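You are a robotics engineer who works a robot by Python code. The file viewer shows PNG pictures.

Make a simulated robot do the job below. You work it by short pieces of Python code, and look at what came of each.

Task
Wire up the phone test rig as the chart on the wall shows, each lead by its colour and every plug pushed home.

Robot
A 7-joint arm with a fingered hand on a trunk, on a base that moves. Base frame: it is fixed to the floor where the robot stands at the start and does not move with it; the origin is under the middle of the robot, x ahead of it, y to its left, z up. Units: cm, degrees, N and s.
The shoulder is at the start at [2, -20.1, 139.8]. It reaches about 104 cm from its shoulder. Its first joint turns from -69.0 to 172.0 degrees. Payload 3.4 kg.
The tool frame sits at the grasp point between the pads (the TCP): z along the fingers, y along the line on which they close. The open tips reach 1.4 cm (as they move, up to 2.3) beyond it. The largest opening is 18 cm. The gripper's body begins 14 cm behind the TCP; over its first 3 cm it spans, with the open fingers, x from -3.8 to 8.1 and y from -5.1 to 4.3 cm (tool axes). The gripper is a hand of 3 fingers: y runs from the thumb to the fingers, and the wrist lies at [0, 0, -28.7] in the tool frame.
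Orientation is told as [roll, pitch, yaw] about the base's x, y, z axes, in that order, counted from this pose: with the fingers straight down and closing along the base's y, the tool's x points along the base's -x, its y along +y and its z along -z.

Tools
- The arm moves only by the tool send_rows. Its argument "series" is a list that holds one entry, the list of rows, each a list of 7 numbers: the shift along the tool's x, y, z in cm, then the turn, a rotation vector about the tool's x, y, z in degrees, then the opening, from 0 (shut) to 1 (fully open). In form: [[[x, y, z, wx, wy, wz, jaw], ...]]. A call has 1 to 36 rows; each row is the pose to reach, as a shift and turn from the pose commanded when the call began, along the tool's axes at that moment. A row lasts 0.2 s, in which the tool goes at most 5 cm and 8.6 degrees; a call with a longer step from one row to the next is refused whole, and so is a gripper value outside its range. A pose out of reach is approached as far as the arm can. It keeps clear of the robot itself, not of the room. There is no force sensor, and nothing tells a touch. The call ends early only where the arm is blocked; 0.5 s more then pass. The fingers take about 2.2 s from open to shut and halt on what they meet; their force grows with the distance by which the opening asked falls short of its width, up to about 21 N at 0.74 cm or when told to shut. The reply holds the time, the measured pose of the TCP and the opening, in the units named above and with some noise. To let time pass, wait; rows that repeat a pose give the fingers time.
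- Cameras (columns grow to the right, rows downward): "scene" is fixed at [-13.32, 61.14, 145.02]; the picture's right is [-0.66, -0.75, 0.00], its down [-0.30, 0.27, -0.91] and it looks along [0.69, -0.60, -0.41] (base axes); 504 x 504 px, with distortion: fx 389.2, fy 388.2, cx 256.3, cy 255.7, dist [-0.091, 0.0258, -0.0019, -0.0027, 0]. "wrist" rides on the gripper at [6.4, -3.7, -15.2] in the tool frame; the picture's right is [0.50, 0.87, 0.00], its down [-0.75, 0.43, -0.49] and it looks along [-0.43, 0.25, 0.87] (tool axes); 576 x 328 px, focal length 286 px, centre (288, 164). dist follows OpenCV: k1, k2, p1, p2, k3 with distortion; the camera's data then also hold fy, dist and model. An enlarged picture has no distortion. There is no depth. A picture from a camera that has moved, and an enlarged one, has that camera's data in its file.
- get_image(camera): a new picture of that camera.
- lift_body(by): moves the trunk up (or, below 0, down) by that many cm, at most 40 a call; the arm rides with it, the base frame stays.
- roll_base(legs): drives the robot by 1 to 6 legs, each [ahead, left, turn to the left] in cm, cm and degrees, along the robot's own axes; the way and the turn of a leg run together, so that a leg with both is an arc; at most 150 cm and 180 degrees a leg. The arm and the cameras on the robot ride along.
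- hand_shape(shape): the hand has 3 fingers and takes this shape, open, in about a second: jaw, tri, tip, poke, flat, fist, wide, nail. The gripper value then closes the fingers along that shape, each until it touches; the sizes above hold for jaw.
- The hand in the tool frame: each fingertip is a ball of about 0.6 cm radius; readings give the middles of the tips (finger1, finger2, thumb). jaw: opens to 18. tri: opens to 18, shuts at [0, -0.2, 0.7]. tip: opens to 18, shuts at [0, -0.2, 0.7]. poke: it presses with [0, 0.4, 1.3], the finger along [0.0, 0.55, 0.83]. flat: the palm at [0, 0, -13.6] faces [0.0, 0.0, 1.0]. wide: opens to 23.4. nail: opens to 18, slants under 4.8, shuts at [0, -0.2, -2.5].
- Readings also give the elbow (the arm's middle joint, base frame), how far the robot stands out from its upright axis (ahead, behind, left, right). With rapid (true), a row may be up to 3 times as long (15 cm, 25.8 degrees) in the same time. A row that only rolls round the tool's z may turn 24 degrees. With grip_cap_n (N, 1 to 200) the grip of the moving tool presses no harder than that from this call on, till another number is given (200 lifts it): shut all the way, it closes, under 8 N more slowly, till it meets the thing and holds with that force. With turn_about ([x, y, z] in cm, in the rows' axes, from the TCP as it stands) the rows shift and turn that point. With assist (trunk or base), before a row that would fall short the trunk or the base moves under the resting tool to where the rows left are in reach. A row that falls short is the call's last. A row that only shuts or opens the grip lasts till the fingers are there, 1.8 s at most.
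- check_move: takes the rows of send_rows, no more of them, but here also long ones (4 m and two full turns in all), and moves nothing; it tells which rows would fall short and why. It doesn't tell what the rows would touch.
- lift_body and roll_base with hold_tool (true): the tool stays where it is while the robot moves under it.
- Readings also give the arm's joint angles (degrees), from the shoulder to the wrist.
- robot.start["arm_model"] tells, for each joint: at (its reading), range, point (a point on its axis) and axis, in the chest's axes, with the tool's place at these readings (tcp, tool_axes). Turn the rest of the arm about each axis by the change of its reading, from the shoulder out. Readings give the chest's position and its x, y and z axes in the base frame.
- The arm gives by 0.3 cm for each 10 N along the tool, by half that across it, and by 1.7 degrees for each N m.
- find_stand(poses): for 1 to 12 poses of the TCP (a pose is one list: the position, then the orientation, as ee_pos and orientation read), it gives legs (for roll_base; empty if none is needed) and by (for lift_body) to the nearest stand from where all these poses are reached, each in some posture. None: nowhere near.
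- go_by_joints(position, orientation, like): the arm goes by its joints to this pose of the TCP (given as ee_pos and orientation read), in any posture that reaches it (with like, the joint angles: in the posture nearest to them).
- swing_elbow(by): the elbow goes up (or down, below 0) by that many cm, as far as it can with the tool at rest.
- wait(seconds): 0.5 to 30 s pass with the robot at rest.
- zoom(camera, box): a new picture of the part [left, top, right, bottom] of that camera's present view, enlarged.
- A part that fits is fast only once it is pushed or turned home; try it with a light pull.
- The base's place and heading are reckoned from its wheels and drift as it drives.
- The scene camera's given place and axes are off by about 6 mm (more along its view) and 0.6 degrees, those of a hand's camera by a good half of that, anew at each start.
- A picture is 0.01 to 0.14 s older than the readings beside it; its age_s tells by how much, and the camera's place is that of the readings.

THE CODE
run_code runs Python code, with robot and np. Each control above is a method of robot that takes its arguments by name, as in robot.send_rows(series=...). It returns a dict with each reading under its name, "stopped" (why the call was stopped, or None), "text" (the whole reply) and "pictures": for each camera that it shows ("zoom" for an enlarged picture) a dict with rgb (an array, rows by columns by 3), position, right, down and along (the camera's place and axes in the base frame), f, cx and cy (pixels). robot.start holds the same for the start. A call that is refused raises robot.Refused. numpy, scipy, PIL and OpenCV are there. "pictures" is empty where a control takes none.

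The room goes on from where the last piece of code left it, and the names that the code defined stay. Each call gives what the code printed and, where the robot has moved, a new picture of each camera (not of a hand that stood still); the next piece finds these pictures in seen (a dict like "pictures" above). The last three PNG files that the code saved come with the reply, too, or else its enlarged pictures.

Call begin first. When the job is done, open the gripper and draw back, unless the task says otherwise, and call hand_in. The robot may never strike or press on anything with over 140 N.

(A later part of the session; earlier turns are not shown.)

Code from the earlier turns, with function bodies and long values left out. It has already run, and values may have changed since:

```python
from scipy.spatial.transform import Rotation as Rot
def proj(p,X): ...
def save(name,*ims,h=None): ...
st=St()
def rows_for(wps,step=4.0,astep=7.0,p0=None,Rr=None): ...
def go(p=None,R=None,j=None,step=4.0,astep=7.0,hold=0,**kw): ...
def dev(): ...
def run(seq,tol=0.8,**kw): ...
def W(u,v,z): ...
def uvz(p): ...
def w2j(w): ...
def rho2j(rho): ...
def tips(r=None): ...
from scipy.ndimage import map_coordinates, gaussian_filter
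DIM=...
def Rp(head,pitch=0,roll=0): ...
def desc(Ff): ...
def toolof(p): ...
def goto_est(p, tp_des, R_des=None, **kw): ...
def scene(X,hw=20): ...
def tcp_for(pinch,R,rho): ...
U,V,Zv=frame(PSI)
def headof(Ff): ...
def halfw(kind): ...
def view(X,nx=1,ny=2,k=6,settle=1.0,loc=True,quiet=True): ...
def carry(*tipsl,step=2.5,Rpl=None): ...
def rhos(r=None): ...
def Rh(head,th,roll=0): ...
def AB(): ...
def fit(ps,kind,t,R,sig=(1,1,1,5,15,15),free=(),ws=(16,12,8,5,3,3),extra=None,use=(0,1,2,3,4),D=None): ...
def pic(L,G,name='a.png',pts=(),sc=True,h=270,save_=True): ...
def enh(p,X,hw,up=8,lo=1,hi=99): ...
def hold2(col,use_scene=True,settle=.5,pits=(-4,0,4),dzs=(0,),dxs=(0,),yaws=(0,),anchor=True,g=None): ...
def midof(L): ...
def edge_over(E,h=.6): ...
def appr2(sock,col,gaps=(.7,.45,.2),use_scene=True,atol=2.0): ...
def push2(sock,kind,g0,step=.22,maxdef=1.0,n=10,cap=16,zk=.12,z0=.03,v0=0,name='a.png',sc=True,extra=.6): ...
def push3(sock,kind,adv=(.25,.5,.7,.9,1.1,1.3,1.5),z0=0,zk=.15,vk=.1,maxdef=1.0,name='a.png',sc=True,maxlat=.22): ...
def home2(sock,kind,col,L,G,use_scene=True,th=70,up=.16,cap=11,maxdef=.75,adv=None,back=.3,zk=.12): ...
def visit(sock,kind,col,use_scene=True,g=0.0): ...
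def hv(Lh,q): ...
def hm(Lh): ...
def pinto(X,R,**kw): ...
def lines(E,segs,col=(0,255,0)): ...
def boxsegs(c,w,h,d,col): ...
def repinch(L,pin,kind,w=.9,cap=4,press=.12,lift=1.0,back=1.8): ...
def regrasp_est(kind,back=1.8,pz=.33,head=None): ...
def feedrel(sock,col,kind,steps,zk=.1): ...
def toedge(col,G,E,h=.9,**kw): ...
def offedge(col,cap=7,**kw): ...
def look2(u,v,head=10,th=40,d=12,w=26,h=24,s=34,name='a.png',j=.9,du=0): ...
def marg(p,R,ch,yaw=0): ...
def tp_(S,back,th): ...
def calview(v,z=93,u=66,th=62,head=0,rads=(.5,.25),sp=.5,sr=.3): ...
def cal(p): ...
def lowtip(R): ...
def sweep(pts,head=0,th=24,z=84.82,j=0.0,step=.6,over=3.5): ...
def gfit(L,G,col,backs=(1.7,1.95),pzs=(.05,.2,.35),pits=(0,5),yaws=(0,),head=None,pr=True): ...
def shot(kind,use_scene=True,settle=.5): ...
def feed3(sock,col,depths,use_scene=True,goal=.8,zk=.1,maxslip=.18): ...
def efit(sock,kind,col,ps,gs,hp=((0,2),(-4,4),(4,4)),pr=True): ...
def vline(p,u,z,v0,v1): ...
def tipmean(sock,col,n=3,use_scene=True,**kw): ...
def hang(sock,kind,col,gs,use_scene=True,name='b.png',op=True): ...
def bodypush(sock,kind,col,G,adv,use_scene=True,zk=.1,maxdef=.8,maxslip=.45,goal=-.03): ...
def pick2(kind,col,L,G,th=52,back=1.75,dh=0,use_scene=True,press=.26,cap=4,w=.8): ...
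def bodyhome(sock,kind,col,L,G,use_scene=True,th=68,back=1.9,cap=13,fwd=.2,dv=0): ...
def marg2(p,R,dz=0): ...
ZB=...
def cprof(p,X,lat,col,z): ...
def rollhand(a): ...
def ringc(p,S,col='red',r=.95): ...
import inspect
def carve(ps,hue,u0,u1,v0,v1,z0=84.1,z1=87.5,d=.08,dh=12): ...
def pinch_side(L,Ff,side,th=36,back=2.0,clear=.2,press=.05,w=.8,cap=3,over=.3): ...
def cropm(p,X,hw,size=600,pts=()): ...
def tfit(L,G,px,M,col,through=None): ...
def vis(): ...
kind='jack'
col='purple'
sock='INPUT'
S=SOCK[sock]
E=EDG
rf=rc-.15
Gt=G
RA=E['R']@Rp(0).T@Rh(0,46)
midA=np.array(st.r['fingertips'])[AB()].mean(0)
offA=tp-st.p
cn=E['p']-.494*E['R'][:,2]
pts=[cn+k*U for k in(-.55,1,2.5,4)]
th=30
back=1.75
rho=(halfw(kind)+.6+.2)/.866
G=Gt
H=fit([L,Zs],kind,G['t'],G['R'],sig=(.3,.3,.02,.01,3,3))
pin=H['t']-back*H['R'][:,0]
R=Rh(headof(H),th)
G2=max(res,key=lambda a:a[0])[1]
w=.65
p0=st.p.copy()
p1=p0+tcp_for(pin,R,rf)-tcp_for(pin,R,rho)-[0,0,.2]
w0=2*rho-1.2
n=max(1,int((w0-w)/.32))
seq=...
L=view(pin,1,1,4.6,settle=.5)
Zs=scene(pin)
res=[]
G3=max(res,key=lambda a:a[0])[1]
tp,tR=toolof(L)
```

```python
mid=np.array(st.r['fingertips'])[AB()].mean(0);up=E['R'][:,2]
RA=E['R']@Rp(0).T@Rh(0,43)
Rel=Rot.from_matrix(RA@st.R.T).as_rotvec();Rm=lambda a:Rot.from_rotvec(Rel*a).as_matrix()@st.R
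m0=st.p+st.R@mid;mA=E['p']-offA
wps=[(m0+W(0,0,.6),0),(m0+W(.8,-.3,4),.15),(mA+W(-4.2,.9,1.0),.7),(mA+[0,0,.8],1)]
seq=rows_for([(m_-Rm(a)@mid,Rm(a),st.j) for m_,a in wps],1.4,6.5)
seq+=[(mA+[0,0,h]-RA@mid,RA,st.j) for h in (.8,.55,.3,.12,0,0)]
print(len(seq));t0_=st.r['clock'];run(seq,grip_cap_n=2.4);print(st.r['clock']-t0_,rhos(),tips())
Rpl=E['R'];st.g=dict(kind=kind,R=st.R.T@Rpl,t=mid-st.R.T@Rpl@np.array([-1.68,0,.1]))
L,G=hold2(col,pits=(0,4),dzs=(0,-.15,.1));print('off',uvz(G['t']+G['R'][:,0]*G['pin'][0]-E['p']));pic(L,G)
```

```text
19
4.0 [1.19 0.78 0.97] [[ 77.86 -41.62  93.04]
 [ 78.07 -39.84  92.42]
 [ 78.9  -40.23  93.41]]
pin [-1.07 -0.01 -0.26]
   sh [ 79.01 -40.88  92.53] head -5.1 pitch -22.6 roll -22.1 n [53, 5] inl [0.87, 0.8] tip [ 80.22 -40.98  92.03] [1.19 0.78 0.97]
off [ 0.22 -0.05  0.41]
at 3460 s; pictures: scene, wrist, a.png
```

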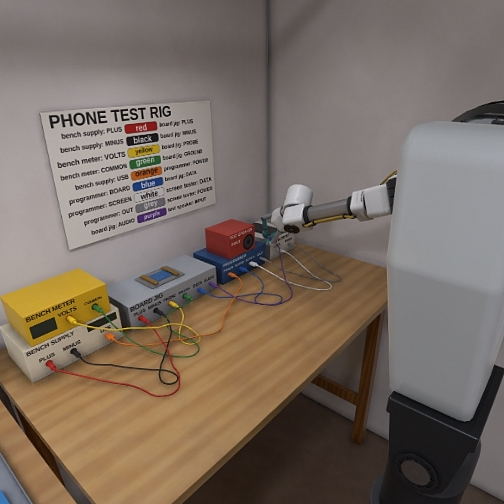

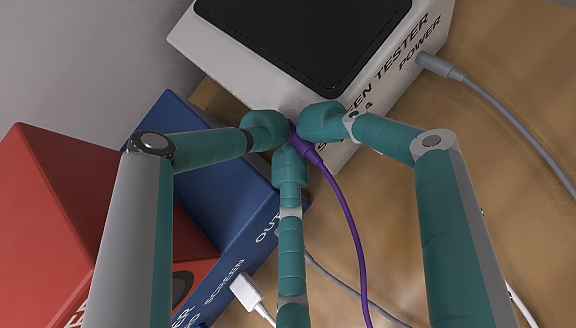

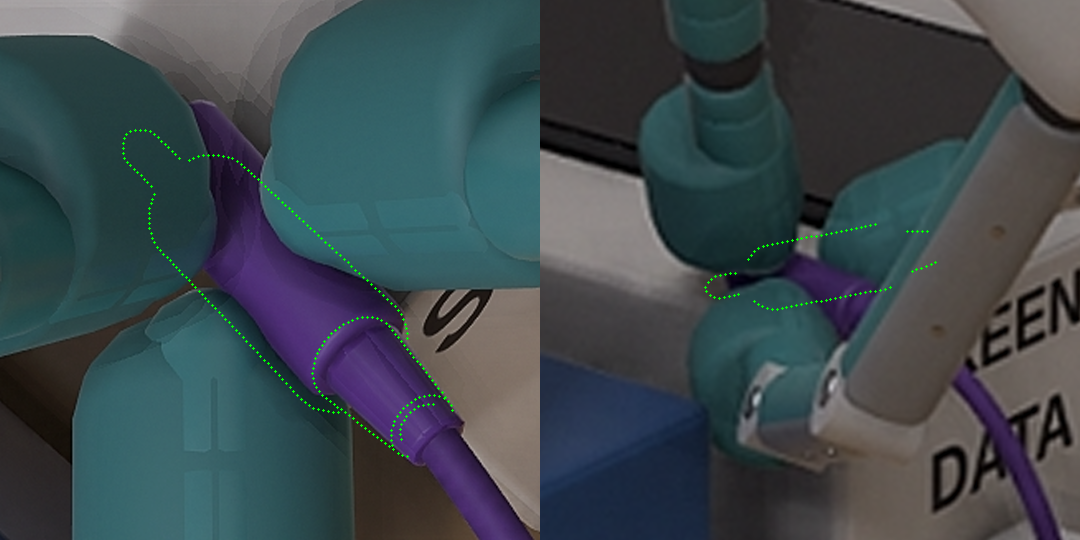

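```python
def afit(L,ps,col,kind,E,backs=(1.6,1.85),pits=(0,5),heads=(-10,-4)):
    tp,tR=toolof(L);mid=tp+tR@np.array(st.r['fingertips'])[AB()].mean(0);res=[];st.col=col
    for b in backs:
     for pt in pits:
      for hd in heads:
        R=Rp(hd,pt)@Rot.from_euler('x',np.degrees(np.arctan2(E['R'][2,1],E['R'][2,2])),degrees=True).as_matrix()
        c=mid-R[:,2]*(mid[2]-E['p'][2])/R[2,2];t=c+b*R[:,0]
        pri=lambda a,B:np.r_[(B.T@(mid-a))[1]/.08,((a+B[:,0]*(B[:,0]@(mid-a)))[2]-E['p'][2])/.03,Rot.from_matrix(R.T@B).as_rotvec(degrees=True)[:2]/[.01,3]]
        H=fit(ps,kind,t,R,sig=(9,9,9,90,90,90),ws=(8,5,3,2),extra=pri);res.append((sum(n*i*w for n,i,w in zip(H['n'],H['inl'],(1,2))),H))
    res.sort(key=lambda a:-a[0]);H=res[0][1];H['ps']=ps;H['g']=dict(kind=kind,t=tR.T@(H['t']-tp),R=tR.T@H['R']);H['tip']=H['t']+H['R'][:,0]*DIM[kind]['l'];H['pin']=H['R'].T@(mid-H['t']);st.g=H['g'];st.ref=dict(H['g'])
    print([round(r[0]) for r in res],desc(H).split(' sd')[0],'pin',H['pin'],rhos(),'hand-cmd',uvz(tp-st.p-offA));return H
G=afit(L,G['ps'],col,kind,E);pic(L,G)
```

```text
[82, 81, 76, 67, 40, 38, 33, 32] sh [ 79.64 -41.17  92.7 ] head -9.5 pitch 5.4 roll -22.0 n [91, 0] inl [0.9, 0] pin [-1.73 -0.08  0.18] [1.19 0.78 0.97] hand-cmd [ 0.   -0.01  0.06]
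at 3460 s; pictures: a.png
```

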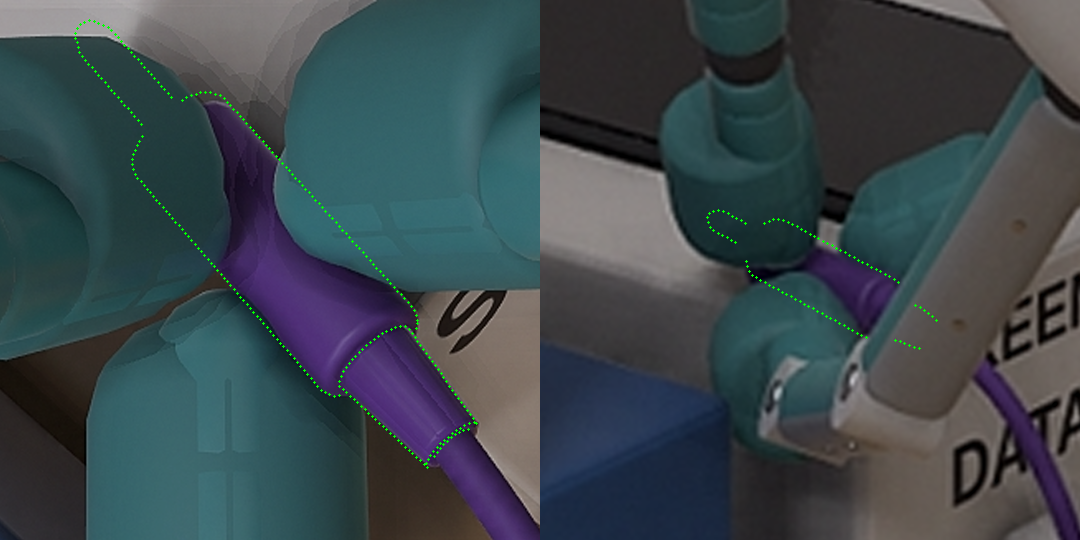

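```python
mid=midA=np.array([0.03,0.55,0.72]);M0=st.p+st.R@mid
RB=E['R']@Rp(0).T@Rh(0,51)
go(M0-.1*up-RB@mid,RB,step=.15,astep=2,hold=1,grip_cap_n=2)
go(st.p-.22*up,step=.11,hold=2)
L,G=shot(kind,True);G=afit(L,G['ps'],col,kind,E,backs=(1.55,1.75),pits=(0,3));pic(L,G);print(tips())
```

```text
[94, 93, 63, 62, 58, 58, 44, 43] sh [ 79.55 -41.25  92.53] head -9.4 pitch 0.3 roll -22.0 n [114, 8] inl [0.68, 1.0] pin [-1.76  0.03 -0.06] [1.11 0.84 1.09] hand-cmd [-0.06 -0.02  0.09]
[[ 77.84 -41.68  92.74]
 [ 77.88 -39.92  92.05]
 [ 78.7  -40.37  93.35]]
at 3463 s; pictures: scene, wrist, a.png
```

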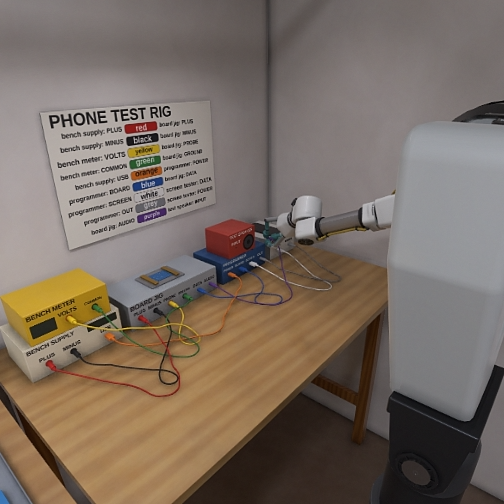

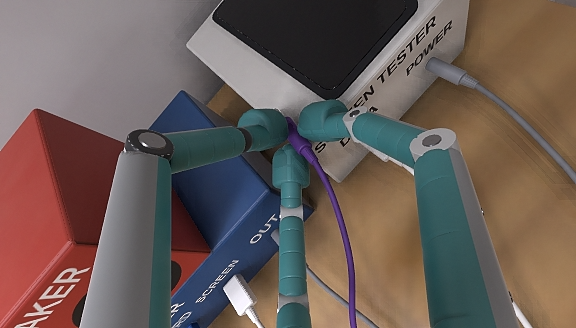

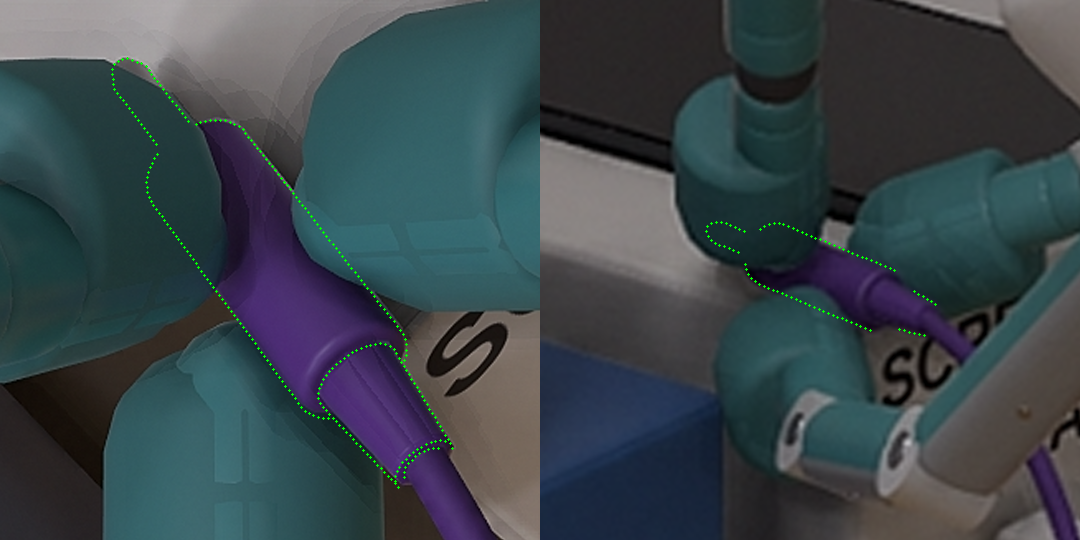

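```python
go(st.p-.06*up,step=.1,hold=1)
L,G=offedge(col,cap=5.5)
carry(W(72,-33,95.5),S-4*U,step=1.5,Rpl=Rp(0))
L,G=shot(kind,True);G=gfit(L,G,col,backs=(1.65,1.8),pzs=(-.1,.08),pits=(-3,2),yaws=(0,),head=0);pic(L,G);print(st.r['joint angles'],uvz(G['tip']-S))
```

```text
pin [-1.78  0.02 -0.  ]
   sh [ 79.63 -41.32  93.19] head -11.1 pitch -2.9 roll -21.9 n [93, 3] inl [0.87, 1.0] tip [ 80.92 -41.57  93.12] [1.06 0.9  0.74]
[123, 123, 122, 115, 112, 102] sh [ 71.72 -22.58  95.04] head 1.7 pitch 0.7 roll 0.1 n [99, 22] inl [0.8, 1.0] pin [-1.77 -0.    0.02] [1.06 0.93 0.74]
[28.4, 67.9, -55.8, 92.8, 16.2, -19.5, -120.6] [-4.22  0.02 -0.16]
at 3471 s; pictures: scene, wrist, a.png
```

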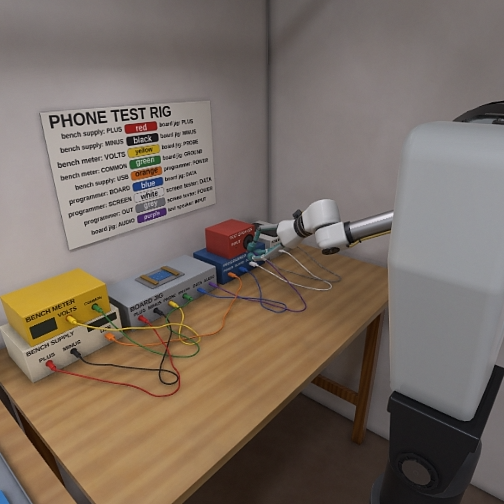

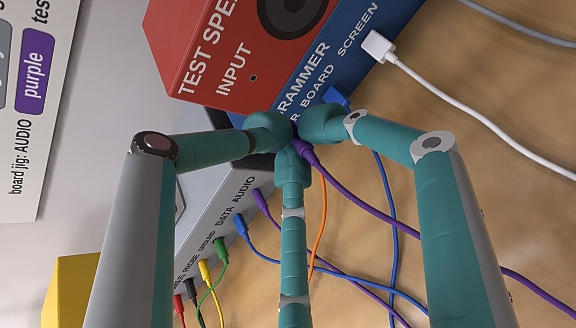

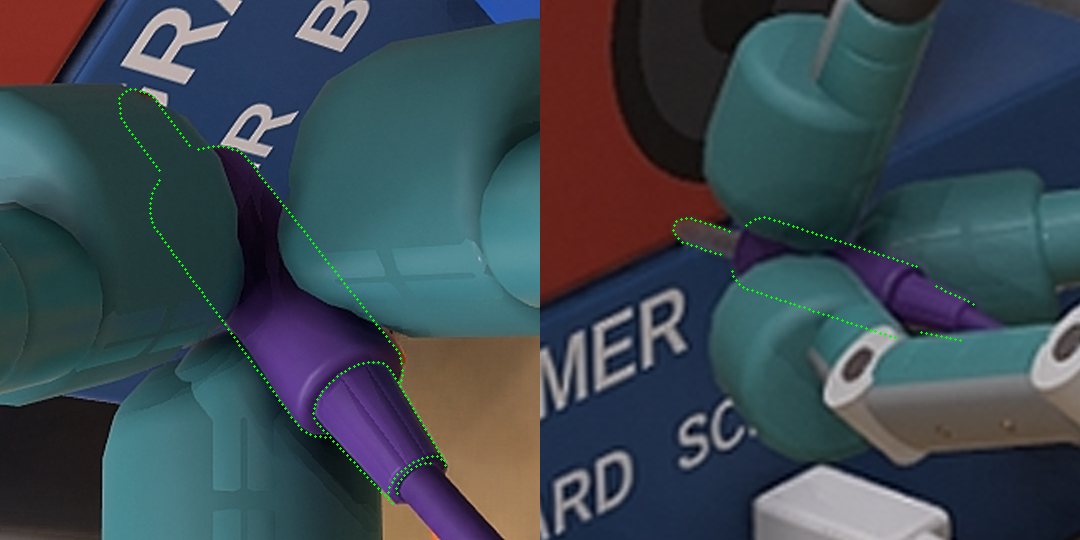

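```python
Lr=view(S,1,1,5,settle=.5);Zs=scene(S)
im,M=cropm(Zs,S,25,600,[S]);im2,M2=cropm(Lr,S,70,600,[S])
def holec(p,S,r=.3):
    s=np.arange(-.6,.6,.01);a,b=np.meshgrid(s,s);X=S+a[...,None]*V+b[...,None]*Zv;uv=proj(p,X.reshape(-1,3))
    g=map_coordinates(p['rgb'][...,0].astype(float),[uv[:,1]-.5,uv[:,0]-.5],order=1).reshape(a.shape);lo=np.percentile(g,3);hi=np.median(g)
    m=(g<(lo+hi)/2);lab,n=__import__('scipy.ndimage').ndimage.label(m);m=lab==lab[60,60]
    return round(a[m].mean(),3),round(b[m].mean(),3),round(np.sqrt(m.sum()*1e-4/np.pi),3)
print(uvz(S),holec(Lr,S),holec(Zs,S));save('a.png',im,im2)
```

```text
[ 77.25 -22.57  95.21] (np.float64(0.009), np.float64(-0.011), np.float64(0.229)) (np.float64(-0.018), np.float64(0.001), np.float64(0.216))
at 3472 s; pictures: scene, wrist, a.png
```

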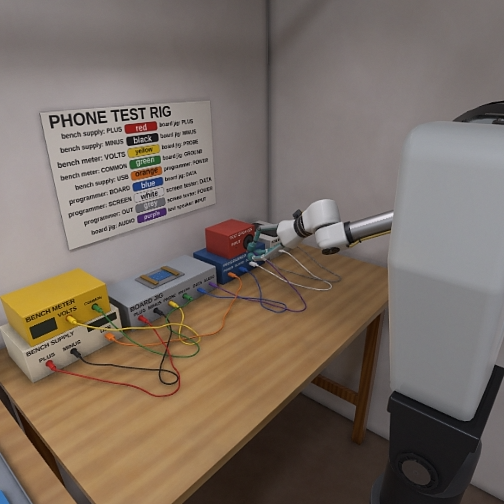

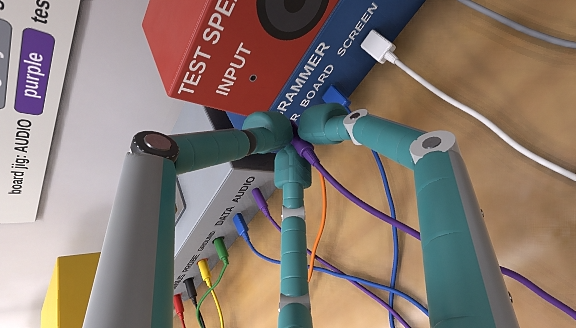

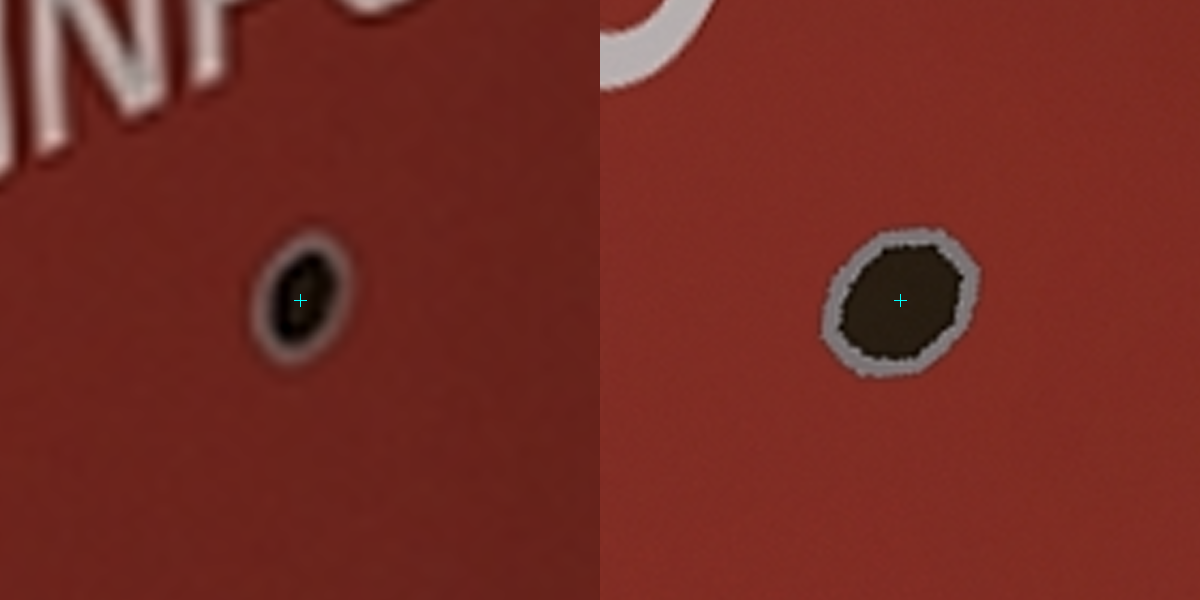

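```python
L,G=appr2(sock,col,gaps=(.55,.2))
L,G,m=tipmean(sock,col,2)
ims=pic(L,G,save_=False,pts=[S]);im,M=cropm(G['ps'][1],S,25,540,[S,G['tip']-.16*G['R'][:,0]]);save('a.png',*ims,im)
```

```text
appr [-0.57 -0.05  0.04] dtip [-0.01  0.04  0.03] drot [-0.  -0.4  1.1] [86, 7] [0.83, 1.0]
 appr [-0.17 -0.04  0.02] dtip [-0.02  0.04  0.  ] drot [ 0.  -0.1  0.5] [94, 1] [0.83, 1.0]
pin [-1.81 -0.01  0.04]
   [-0.18 -0.1   0.19] ] head -0.4 pitch 2.4 roll -0.4 n [101, 16] inl [0.88, 0.88]
pin [-1.81 -0.01  0.03]
   [-0.18 -0.09  0.19] ] head -0.3 pitch 2.4 roll -0.4 n [100, 16] inl [0.84, 1.0]
at 3478 s; pictures: scene, wrist, a.png
```

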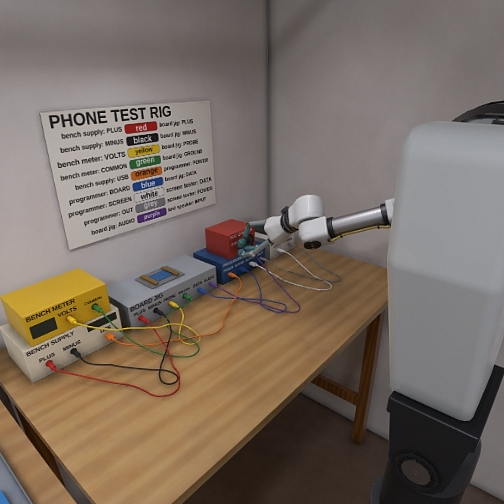

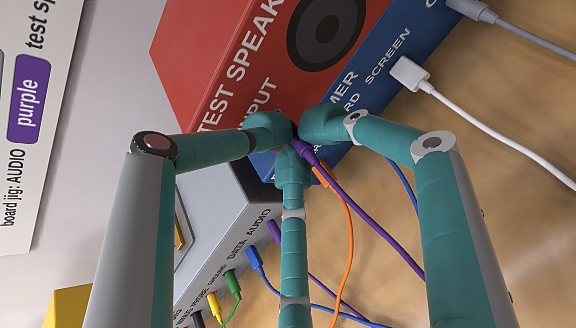

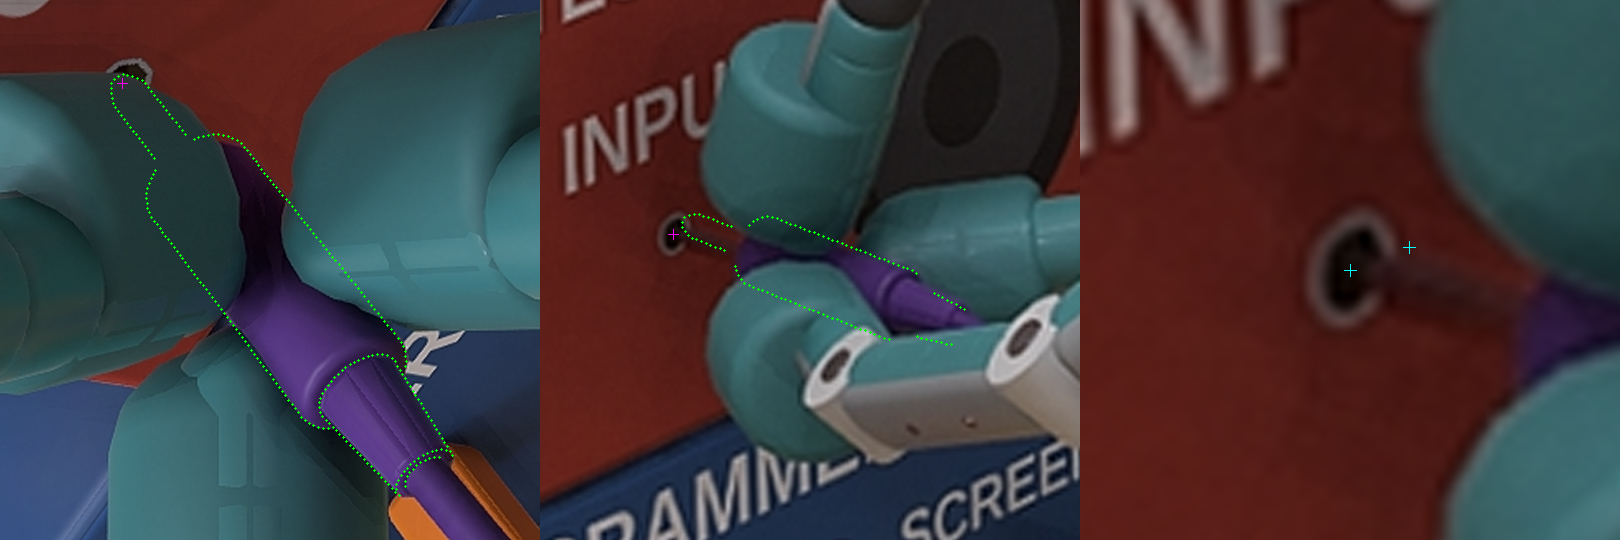

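```python
def pfit(L,G,px,M,col):
    kind=G['kind'];ps=G['ps'];D=DIM[kind];uv=(np.array(px,float)-M[:,2])/M[0,0];tp,tR=toolof(L);mid=tp+tR@np.array(st.r['fingertips'])[AB()].mean(0);res=[];st.col=col
    def pri(a,B): return np.r_[(proj(ps[1],a+B[:,0]*(D['l']-.16))-uv)/[.4,.15],Rot.from_matrix(G['R'].T@B).as_rotvec(degrees=True)[0]/.01,(B.T@(mid-a))[1]/.06]
    piv=G['R'].T@(mid-G['t'])
    for dp,dy,dx in((-2,1,0),(-3,1.5,.06),(-1.5,0,.06),(-3,2,0)):
        R=G['R']@Rot.from_euler('yz',[-dp,dy],degrees=True).as_matrix();H=fit(ps,kind,mid-R@(piv+[dx,0,0]),R,sig=(9,9,9,90,90,90),ws=(8,5,3,2),extra=pri,use=(0,2,3,4));res.append((sum(n*i for n,i in zip(H['n'],H['inl'])),H));print(desc(H).split(' sd')[0],uvz(H['t']+H['R'][:,0]*D['l']-S))
    H=max(res,key=lambda a:a[0])[1];H['ps']=ps;H['g']=dict(kind=kind,t=tR.T@(H['t']-tp),R=tR.T@H['R']);H['tip']=H['t']+H['R'][:,0]*D['l'];H['pin']=H['R'].T@(mid-H['t']);return H
H=pfit(L,G,(1400-1080,278),M,col);print(uvz(H['tip']-S),H['pin'])
ims=pic(L,H,save_=False,pts=[S]);im,M=cropm(G['ps'][1],S,25,540,[S,H['tip']-.16*H['R'][:,0]]);save('a.png',*ims,enh(im) if 0 else np.clip(im.astype(float)*2,0,255).astype(np.uint8))
```

```text
sh [ 75.77 -22.6   95.24] head 0.6 pitch 0.3 roll -0.4 n [92, 1] inl [0.82, 1.0] [-0.17 -0.02  0.04]
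sh [ 75.76 -22.6   95.24] head 0.7 pitch 0.3 roll -0.4 n [91, 3] inl [0.81, 1.0] [-0.18 -0.02  0.04]
sh [ 75.76 -22.6   95.24] head 0.7 pitch 0.2 roll -0.4 n [95, 4] inl [0.78, 1.0] [-0.18 -0.02  0.04]
sh [ 75.77 -22.6   95.24] head 0.6 pitch 0.2 roll -0.4 n [92, 1] inl [0.8, 1.0] [-0.17 -0.02  0.04]
[-0.18 -0.02  0.04] [-1.81 -0.03  0.07]
at 3478 s; pictures: a.png
```

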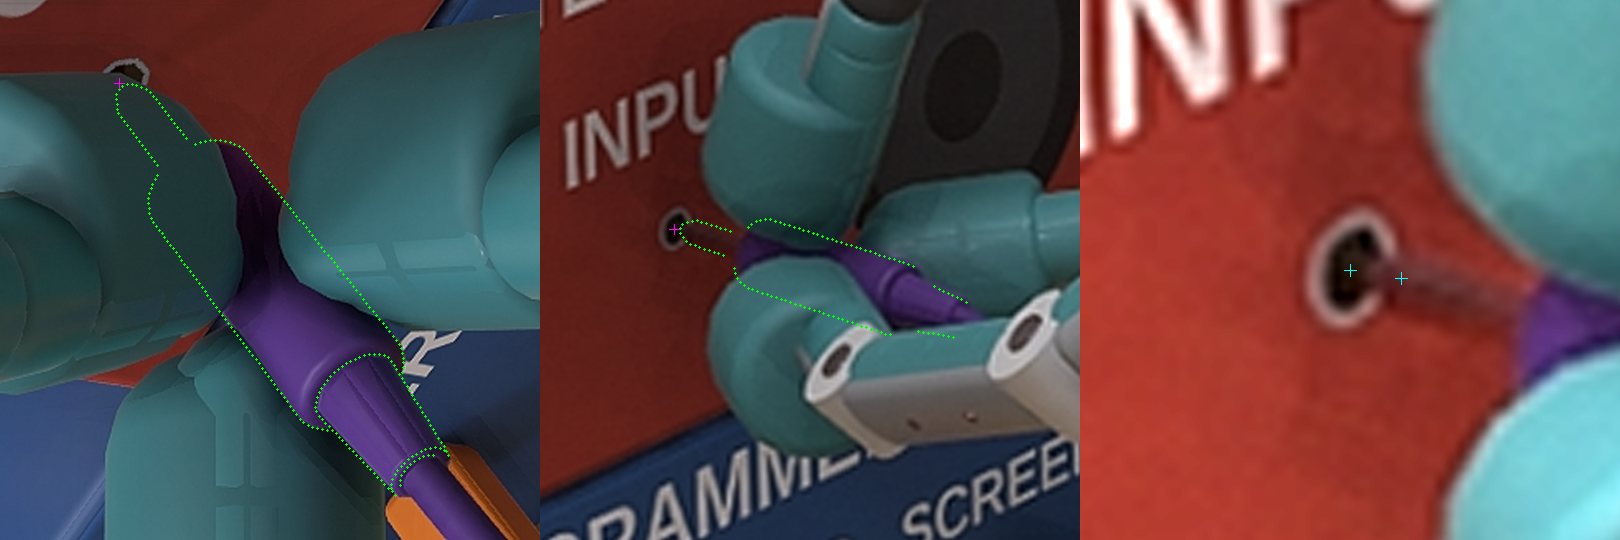

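```python
st.g=H['g'];st.ref=dict(H['g']);st.off=S+W(-.18,-.025,.035)-st.p
L,G,give=feed3(sock,col,[.15,.4],goal=.72)
im,M=cropm(G['ps'][1],S-.5*U,30,600,[S]);save('b.png',np.clip(im.astype(float)*2,0,255).astype(np.uint8))
```

```text
pin [-1.79 -0.03  0.05]
 feed 0.15 hand [ 0.14  0.04 -0.05] tip [ 0.13 -0.02  0.09] give 0.01 ] head -0.5 pitch 2.5 roll -0.4 n [97, 15] inl [0.87, 0.87] [1.07 0.93 0.74]
pin [-1.72  0.02 -0.01]
 feed 0.4 hand [ 0.31 -0.01 -0.01] tip [ 0.22 -0.05  0.16] give 0.09 ] head 0.7 pitch 2.0 roll -0.4 n [95, 15] inl [0.8, 0.93] [1.07 0.93 0.74]
at 3482 s; pictures: scene, wrist, a.png, b.png
```

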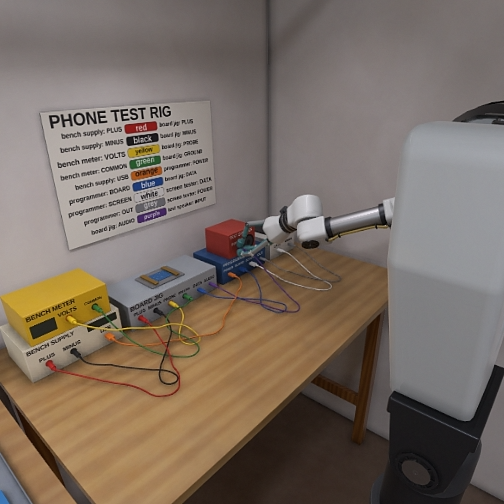

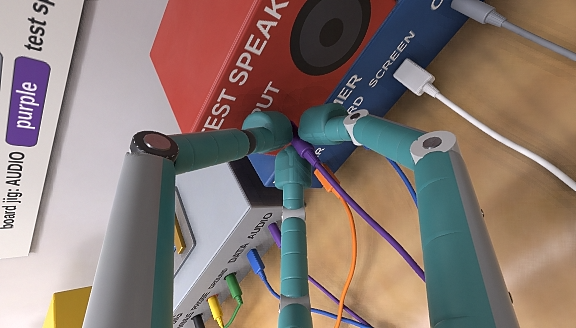

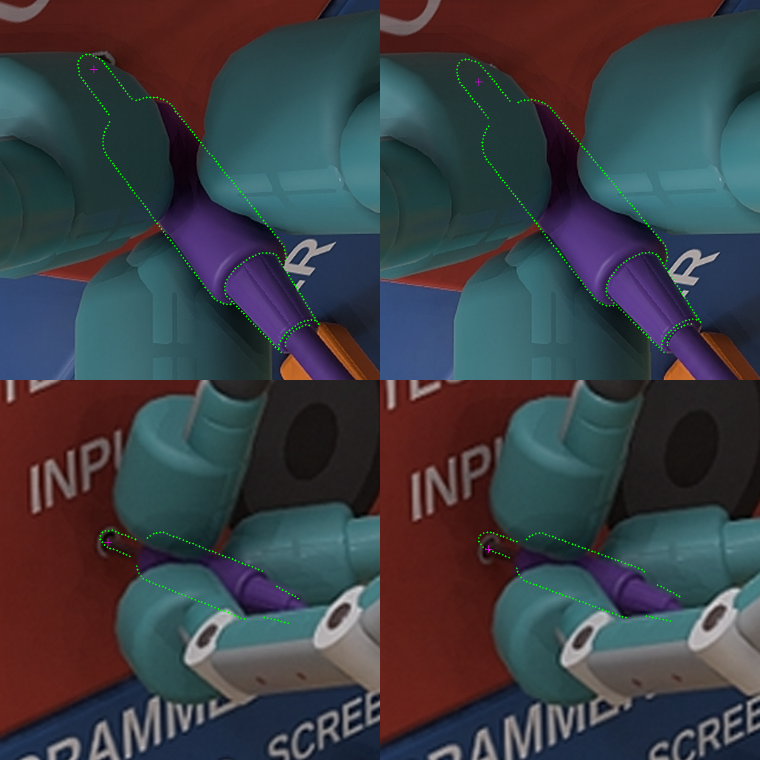

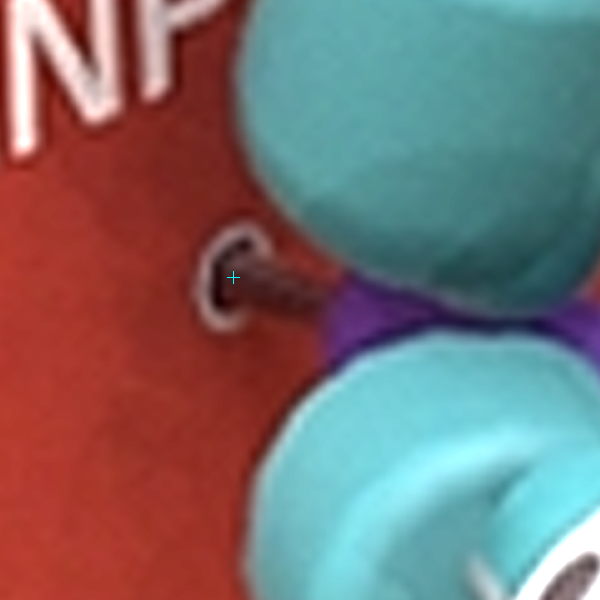

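```python
go(grip_cap_n=8,hold=2);print(rhos())
st.off=st.off+W(0,-.035,0)
L,G,give=feed3(sock,col,[.45,.62],goal=.72,maxslip=.25)
im,M=cropm(G['ps'][1],S-.5*U,30,600,[S]);save('b.png',np.clip(im.astype(float)*2,0,255).astype(np.uint8))
```

```text
[1.07 0.86 0.67]
pin [-1.66  0.04 -0.01]
 feed 0.45 hand [0.35 0.08 0.  ] tip [ 0.2  -0.04  0.15] give 0.10 ] head 0.2 pitch 0.8 roll -0.4 n [94, 11] inl [0.88, 1.0] [1.07 0.86 0.69]
pin [-1.7  -0.01  0.09]
 feed 0.62 hand [ 0.48  0.07 -0.  ] tip [0.37 0.   0.05] give 0.14 ] head 0.2 pitch 0.8 roll -0.4 n [99, 8] inl [0.85, 1.0] [1.07 0.86 0.71]
at 3486 s; pictures: scene, wrist, a.png, b.png
```

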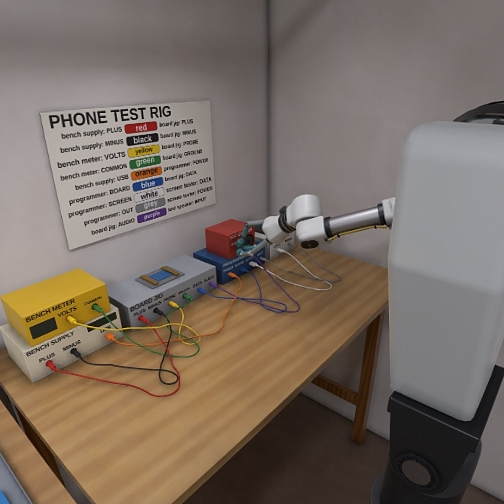

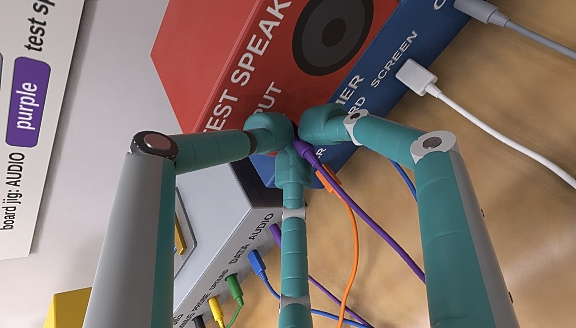

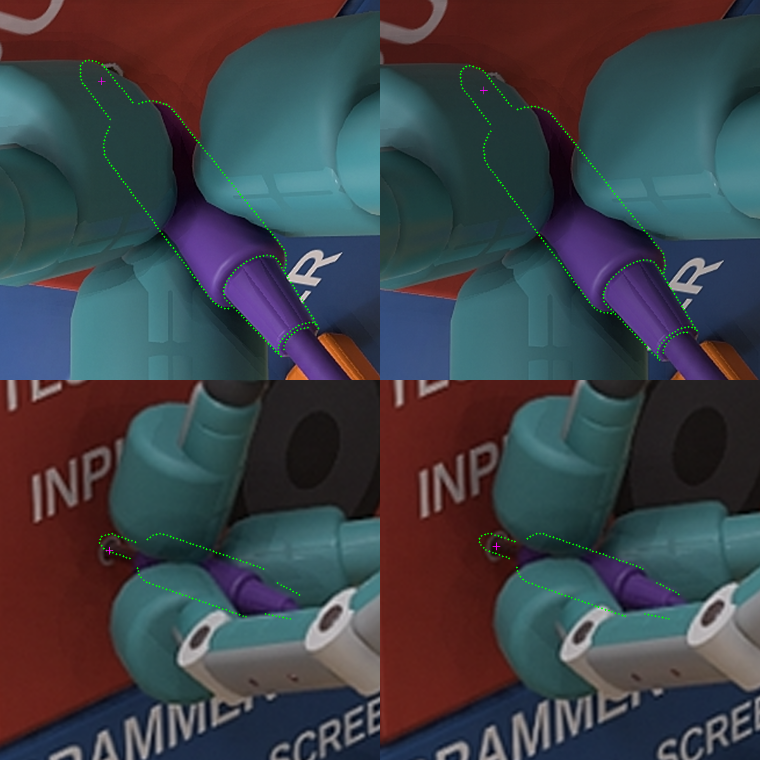

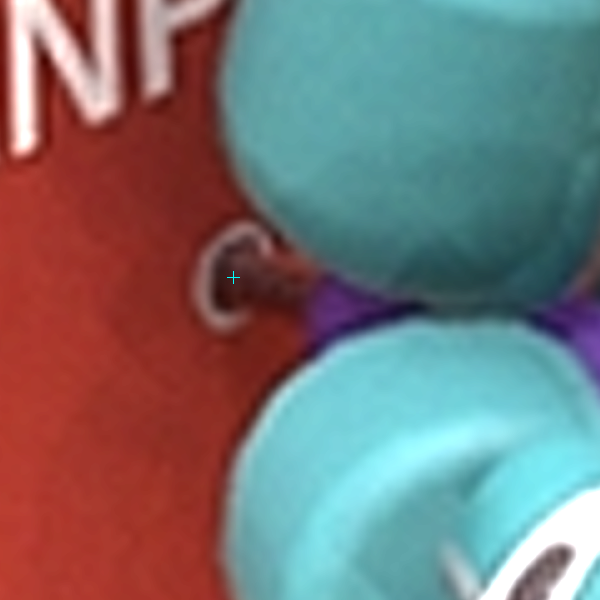

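```python
st.off=st.off+W(0,.025,0)
L,G,give=feed3(sock,col,[.85,1.05],goal=.72,maxslip=.25)
im,M=cropm(G['ps'][1],S-.5*U,30,600,[S]);save('b.png',np.clip(im.astype(float)*2,0,255).astype(np.uint8))
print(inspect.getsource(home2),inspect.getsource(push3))
```

```text
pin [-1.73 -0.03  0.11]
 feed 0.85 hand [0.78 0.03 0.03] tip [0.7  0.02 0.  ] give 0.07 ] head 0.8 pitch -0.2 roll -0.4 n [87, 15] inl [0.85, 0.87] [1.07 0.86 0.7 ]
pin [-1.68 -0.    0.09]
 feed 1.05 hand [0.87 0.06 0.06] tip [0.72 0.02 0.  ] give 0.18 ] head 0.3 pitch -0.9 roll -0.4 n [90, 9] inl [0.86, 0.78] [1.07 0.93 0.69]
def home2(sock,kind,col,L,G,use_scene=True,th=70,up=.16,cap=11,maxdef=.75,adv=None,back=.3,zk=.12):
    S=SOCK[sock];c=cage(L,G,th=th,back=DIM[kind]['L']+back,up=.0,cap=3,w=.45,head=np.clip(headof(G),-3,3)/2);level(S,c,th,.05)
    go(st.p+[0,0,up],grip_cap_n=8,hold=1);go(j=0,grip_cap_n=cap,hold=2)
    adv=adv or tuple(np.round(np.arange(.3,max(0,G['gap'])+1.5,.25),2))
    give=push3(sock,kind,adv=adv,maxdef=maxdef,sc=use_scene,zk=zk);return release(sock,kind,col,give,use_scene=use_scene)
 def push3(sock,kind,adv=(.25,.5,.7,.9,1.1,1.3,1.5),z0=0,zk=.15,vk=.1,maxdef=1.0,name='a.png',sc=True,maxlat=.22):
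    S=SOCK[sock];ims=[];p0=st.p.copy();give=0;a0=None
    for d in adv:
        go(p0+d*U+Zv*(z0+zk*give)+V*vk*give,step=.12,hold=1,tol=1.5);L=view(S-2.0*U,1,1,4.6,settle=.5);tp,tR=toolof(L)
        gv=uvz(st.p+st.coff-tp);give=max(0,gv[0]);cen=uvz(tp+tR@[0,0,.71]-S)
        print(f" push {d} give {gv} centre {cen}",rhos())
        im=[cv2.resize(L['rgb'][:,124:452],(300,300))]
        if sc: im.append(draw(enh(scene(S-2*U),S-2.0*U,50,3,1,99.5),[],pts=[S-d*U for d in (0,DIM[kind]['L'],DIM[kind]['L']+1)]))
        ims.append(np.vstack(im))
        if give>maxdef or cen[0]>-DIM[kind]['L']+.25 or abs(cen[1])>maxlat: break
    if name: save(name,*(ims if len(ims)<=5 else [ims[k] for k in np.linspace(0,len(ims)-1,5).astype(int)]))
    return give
at 3490 s; pictures: scene, wrist, a.png, b.png
```

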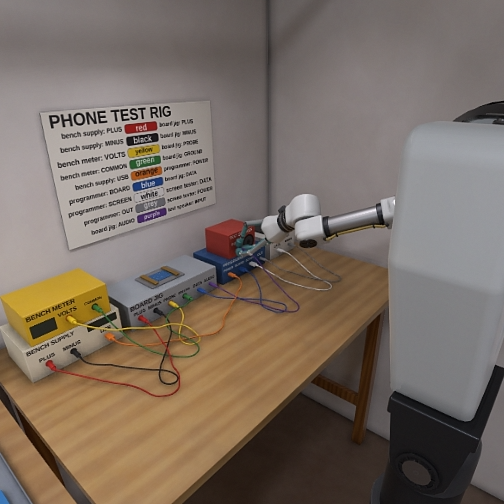

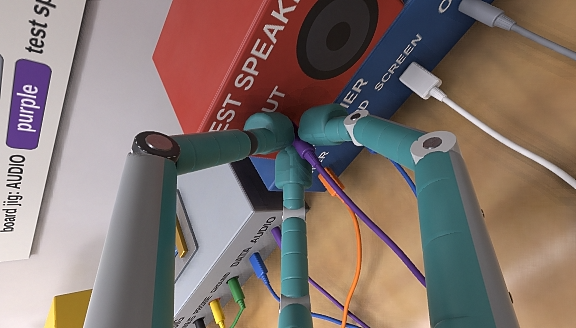

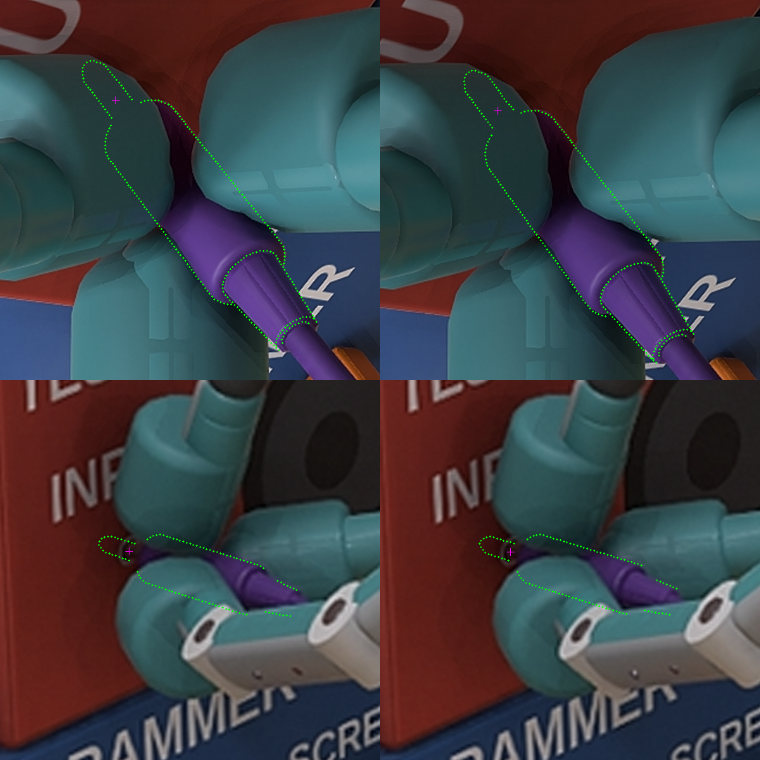

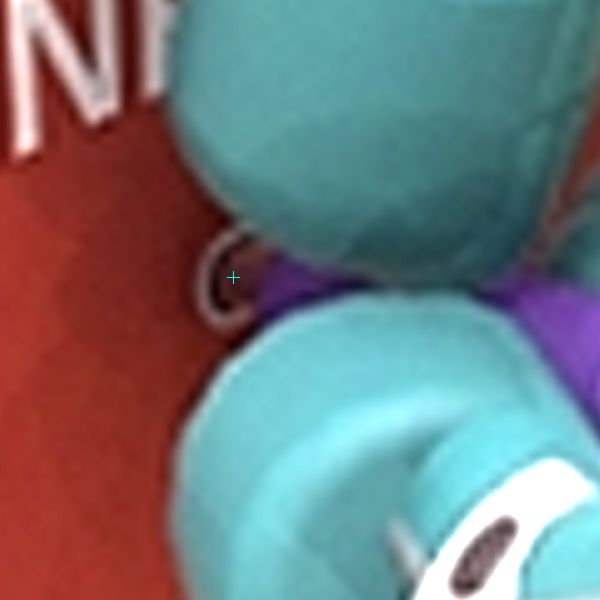

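```python
L,G=hang(sock,kind,col,(.45,.6,.75))
```

```text
gap 0.591 sh [ 76.66 -22.57  95.21] head -0.2 pitch 1.2 roll 0.0 n [145, 29] inl [0.88, 1.0] [157, 154, 151, 151, 134]
at 3493 s; pictures: scene, wrist, b.png
```

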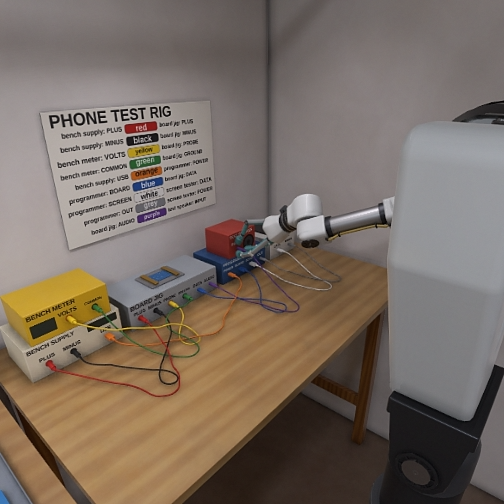

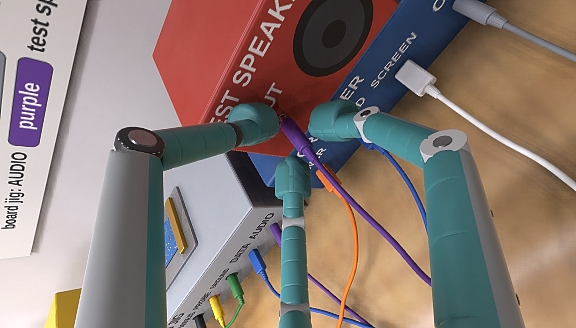

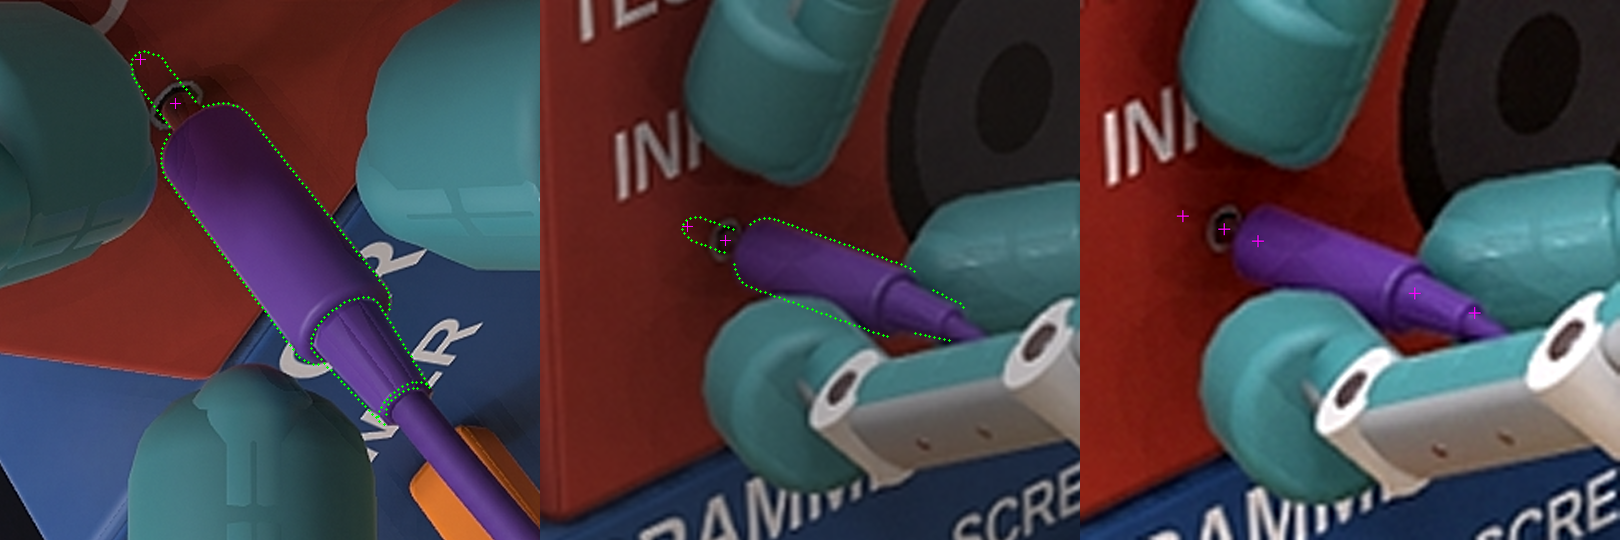

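```python
L,G,give=bodyhome(sock,kind,col,L,G,th=68,back=2.1,dv=-.02)
```

```text
cage [1.05 1.13 1.07] 1.31 [[74.66, -23.34, 94.59], [74.45, -21.45, 94.62], [75.07, -22.49, 96.13]] [ 74.56 -22.56  95.17]
[0.77 0.92 0.93]
 push 0.15 give [ 0.13 -0.   -0.03] centre [-2.47 -0.02  0.06] gap 0.54 back 1.93 ] head -0.4 pitch -1.9 roll -0.0 n [93, 14] inl [0.89, 1.0] [0.85 0.92 0.93]
 push 0.4 give [ 0.26  0.03 -0.01] centre [-2.35 -0.06  0.05] gap 0.45 back 1.90 ] head 0.1 pitch -1.3 roll 0.0 n [94, 9] inl [0.9, 0.89] [0.85 0.92 0.93]
 push 0.65 give [ 0.41  0.01 -0.01] centre [-2.25 -0.04  0.07] gap 0.41 back 1.84 ] head 0.0 pitch -2.0 roll 0.0 n [92, 15] inl [0.84, 1.0] [0.85 0.92 0.93]
 push 0.9 give [0.35 0.03 0.03] centre [-1.95 -0.06  0.04] gap 0.12 back 1.82 ] head 0.7 pitch -2.5 roll 0.0 n [90, 9] inl [0.91, 1.0] [0.82 0.92 0.93]
 push 1.15 give [0.43 0.03 0.01] centre [-1.77 -0.05  0.05] gap -0.05 back 1.82 ] head 0.5 pitch -2.7 roll 0.0 n [93, 10] inl [0.87, 1.0] [0.82 0.92 0.93]
 push 1.4 give [0.6  0.02 0.04] centre [-1.69 -0.04  0.03] gap -0.07 back 1.76 ] head 0.3 pitch -1.9 roll 0.0 n [98, 12] inl [0.87, 1.0] [0.93 0.92 0.93]
at 3508 s; pictures: scene, wrist, a.png
```

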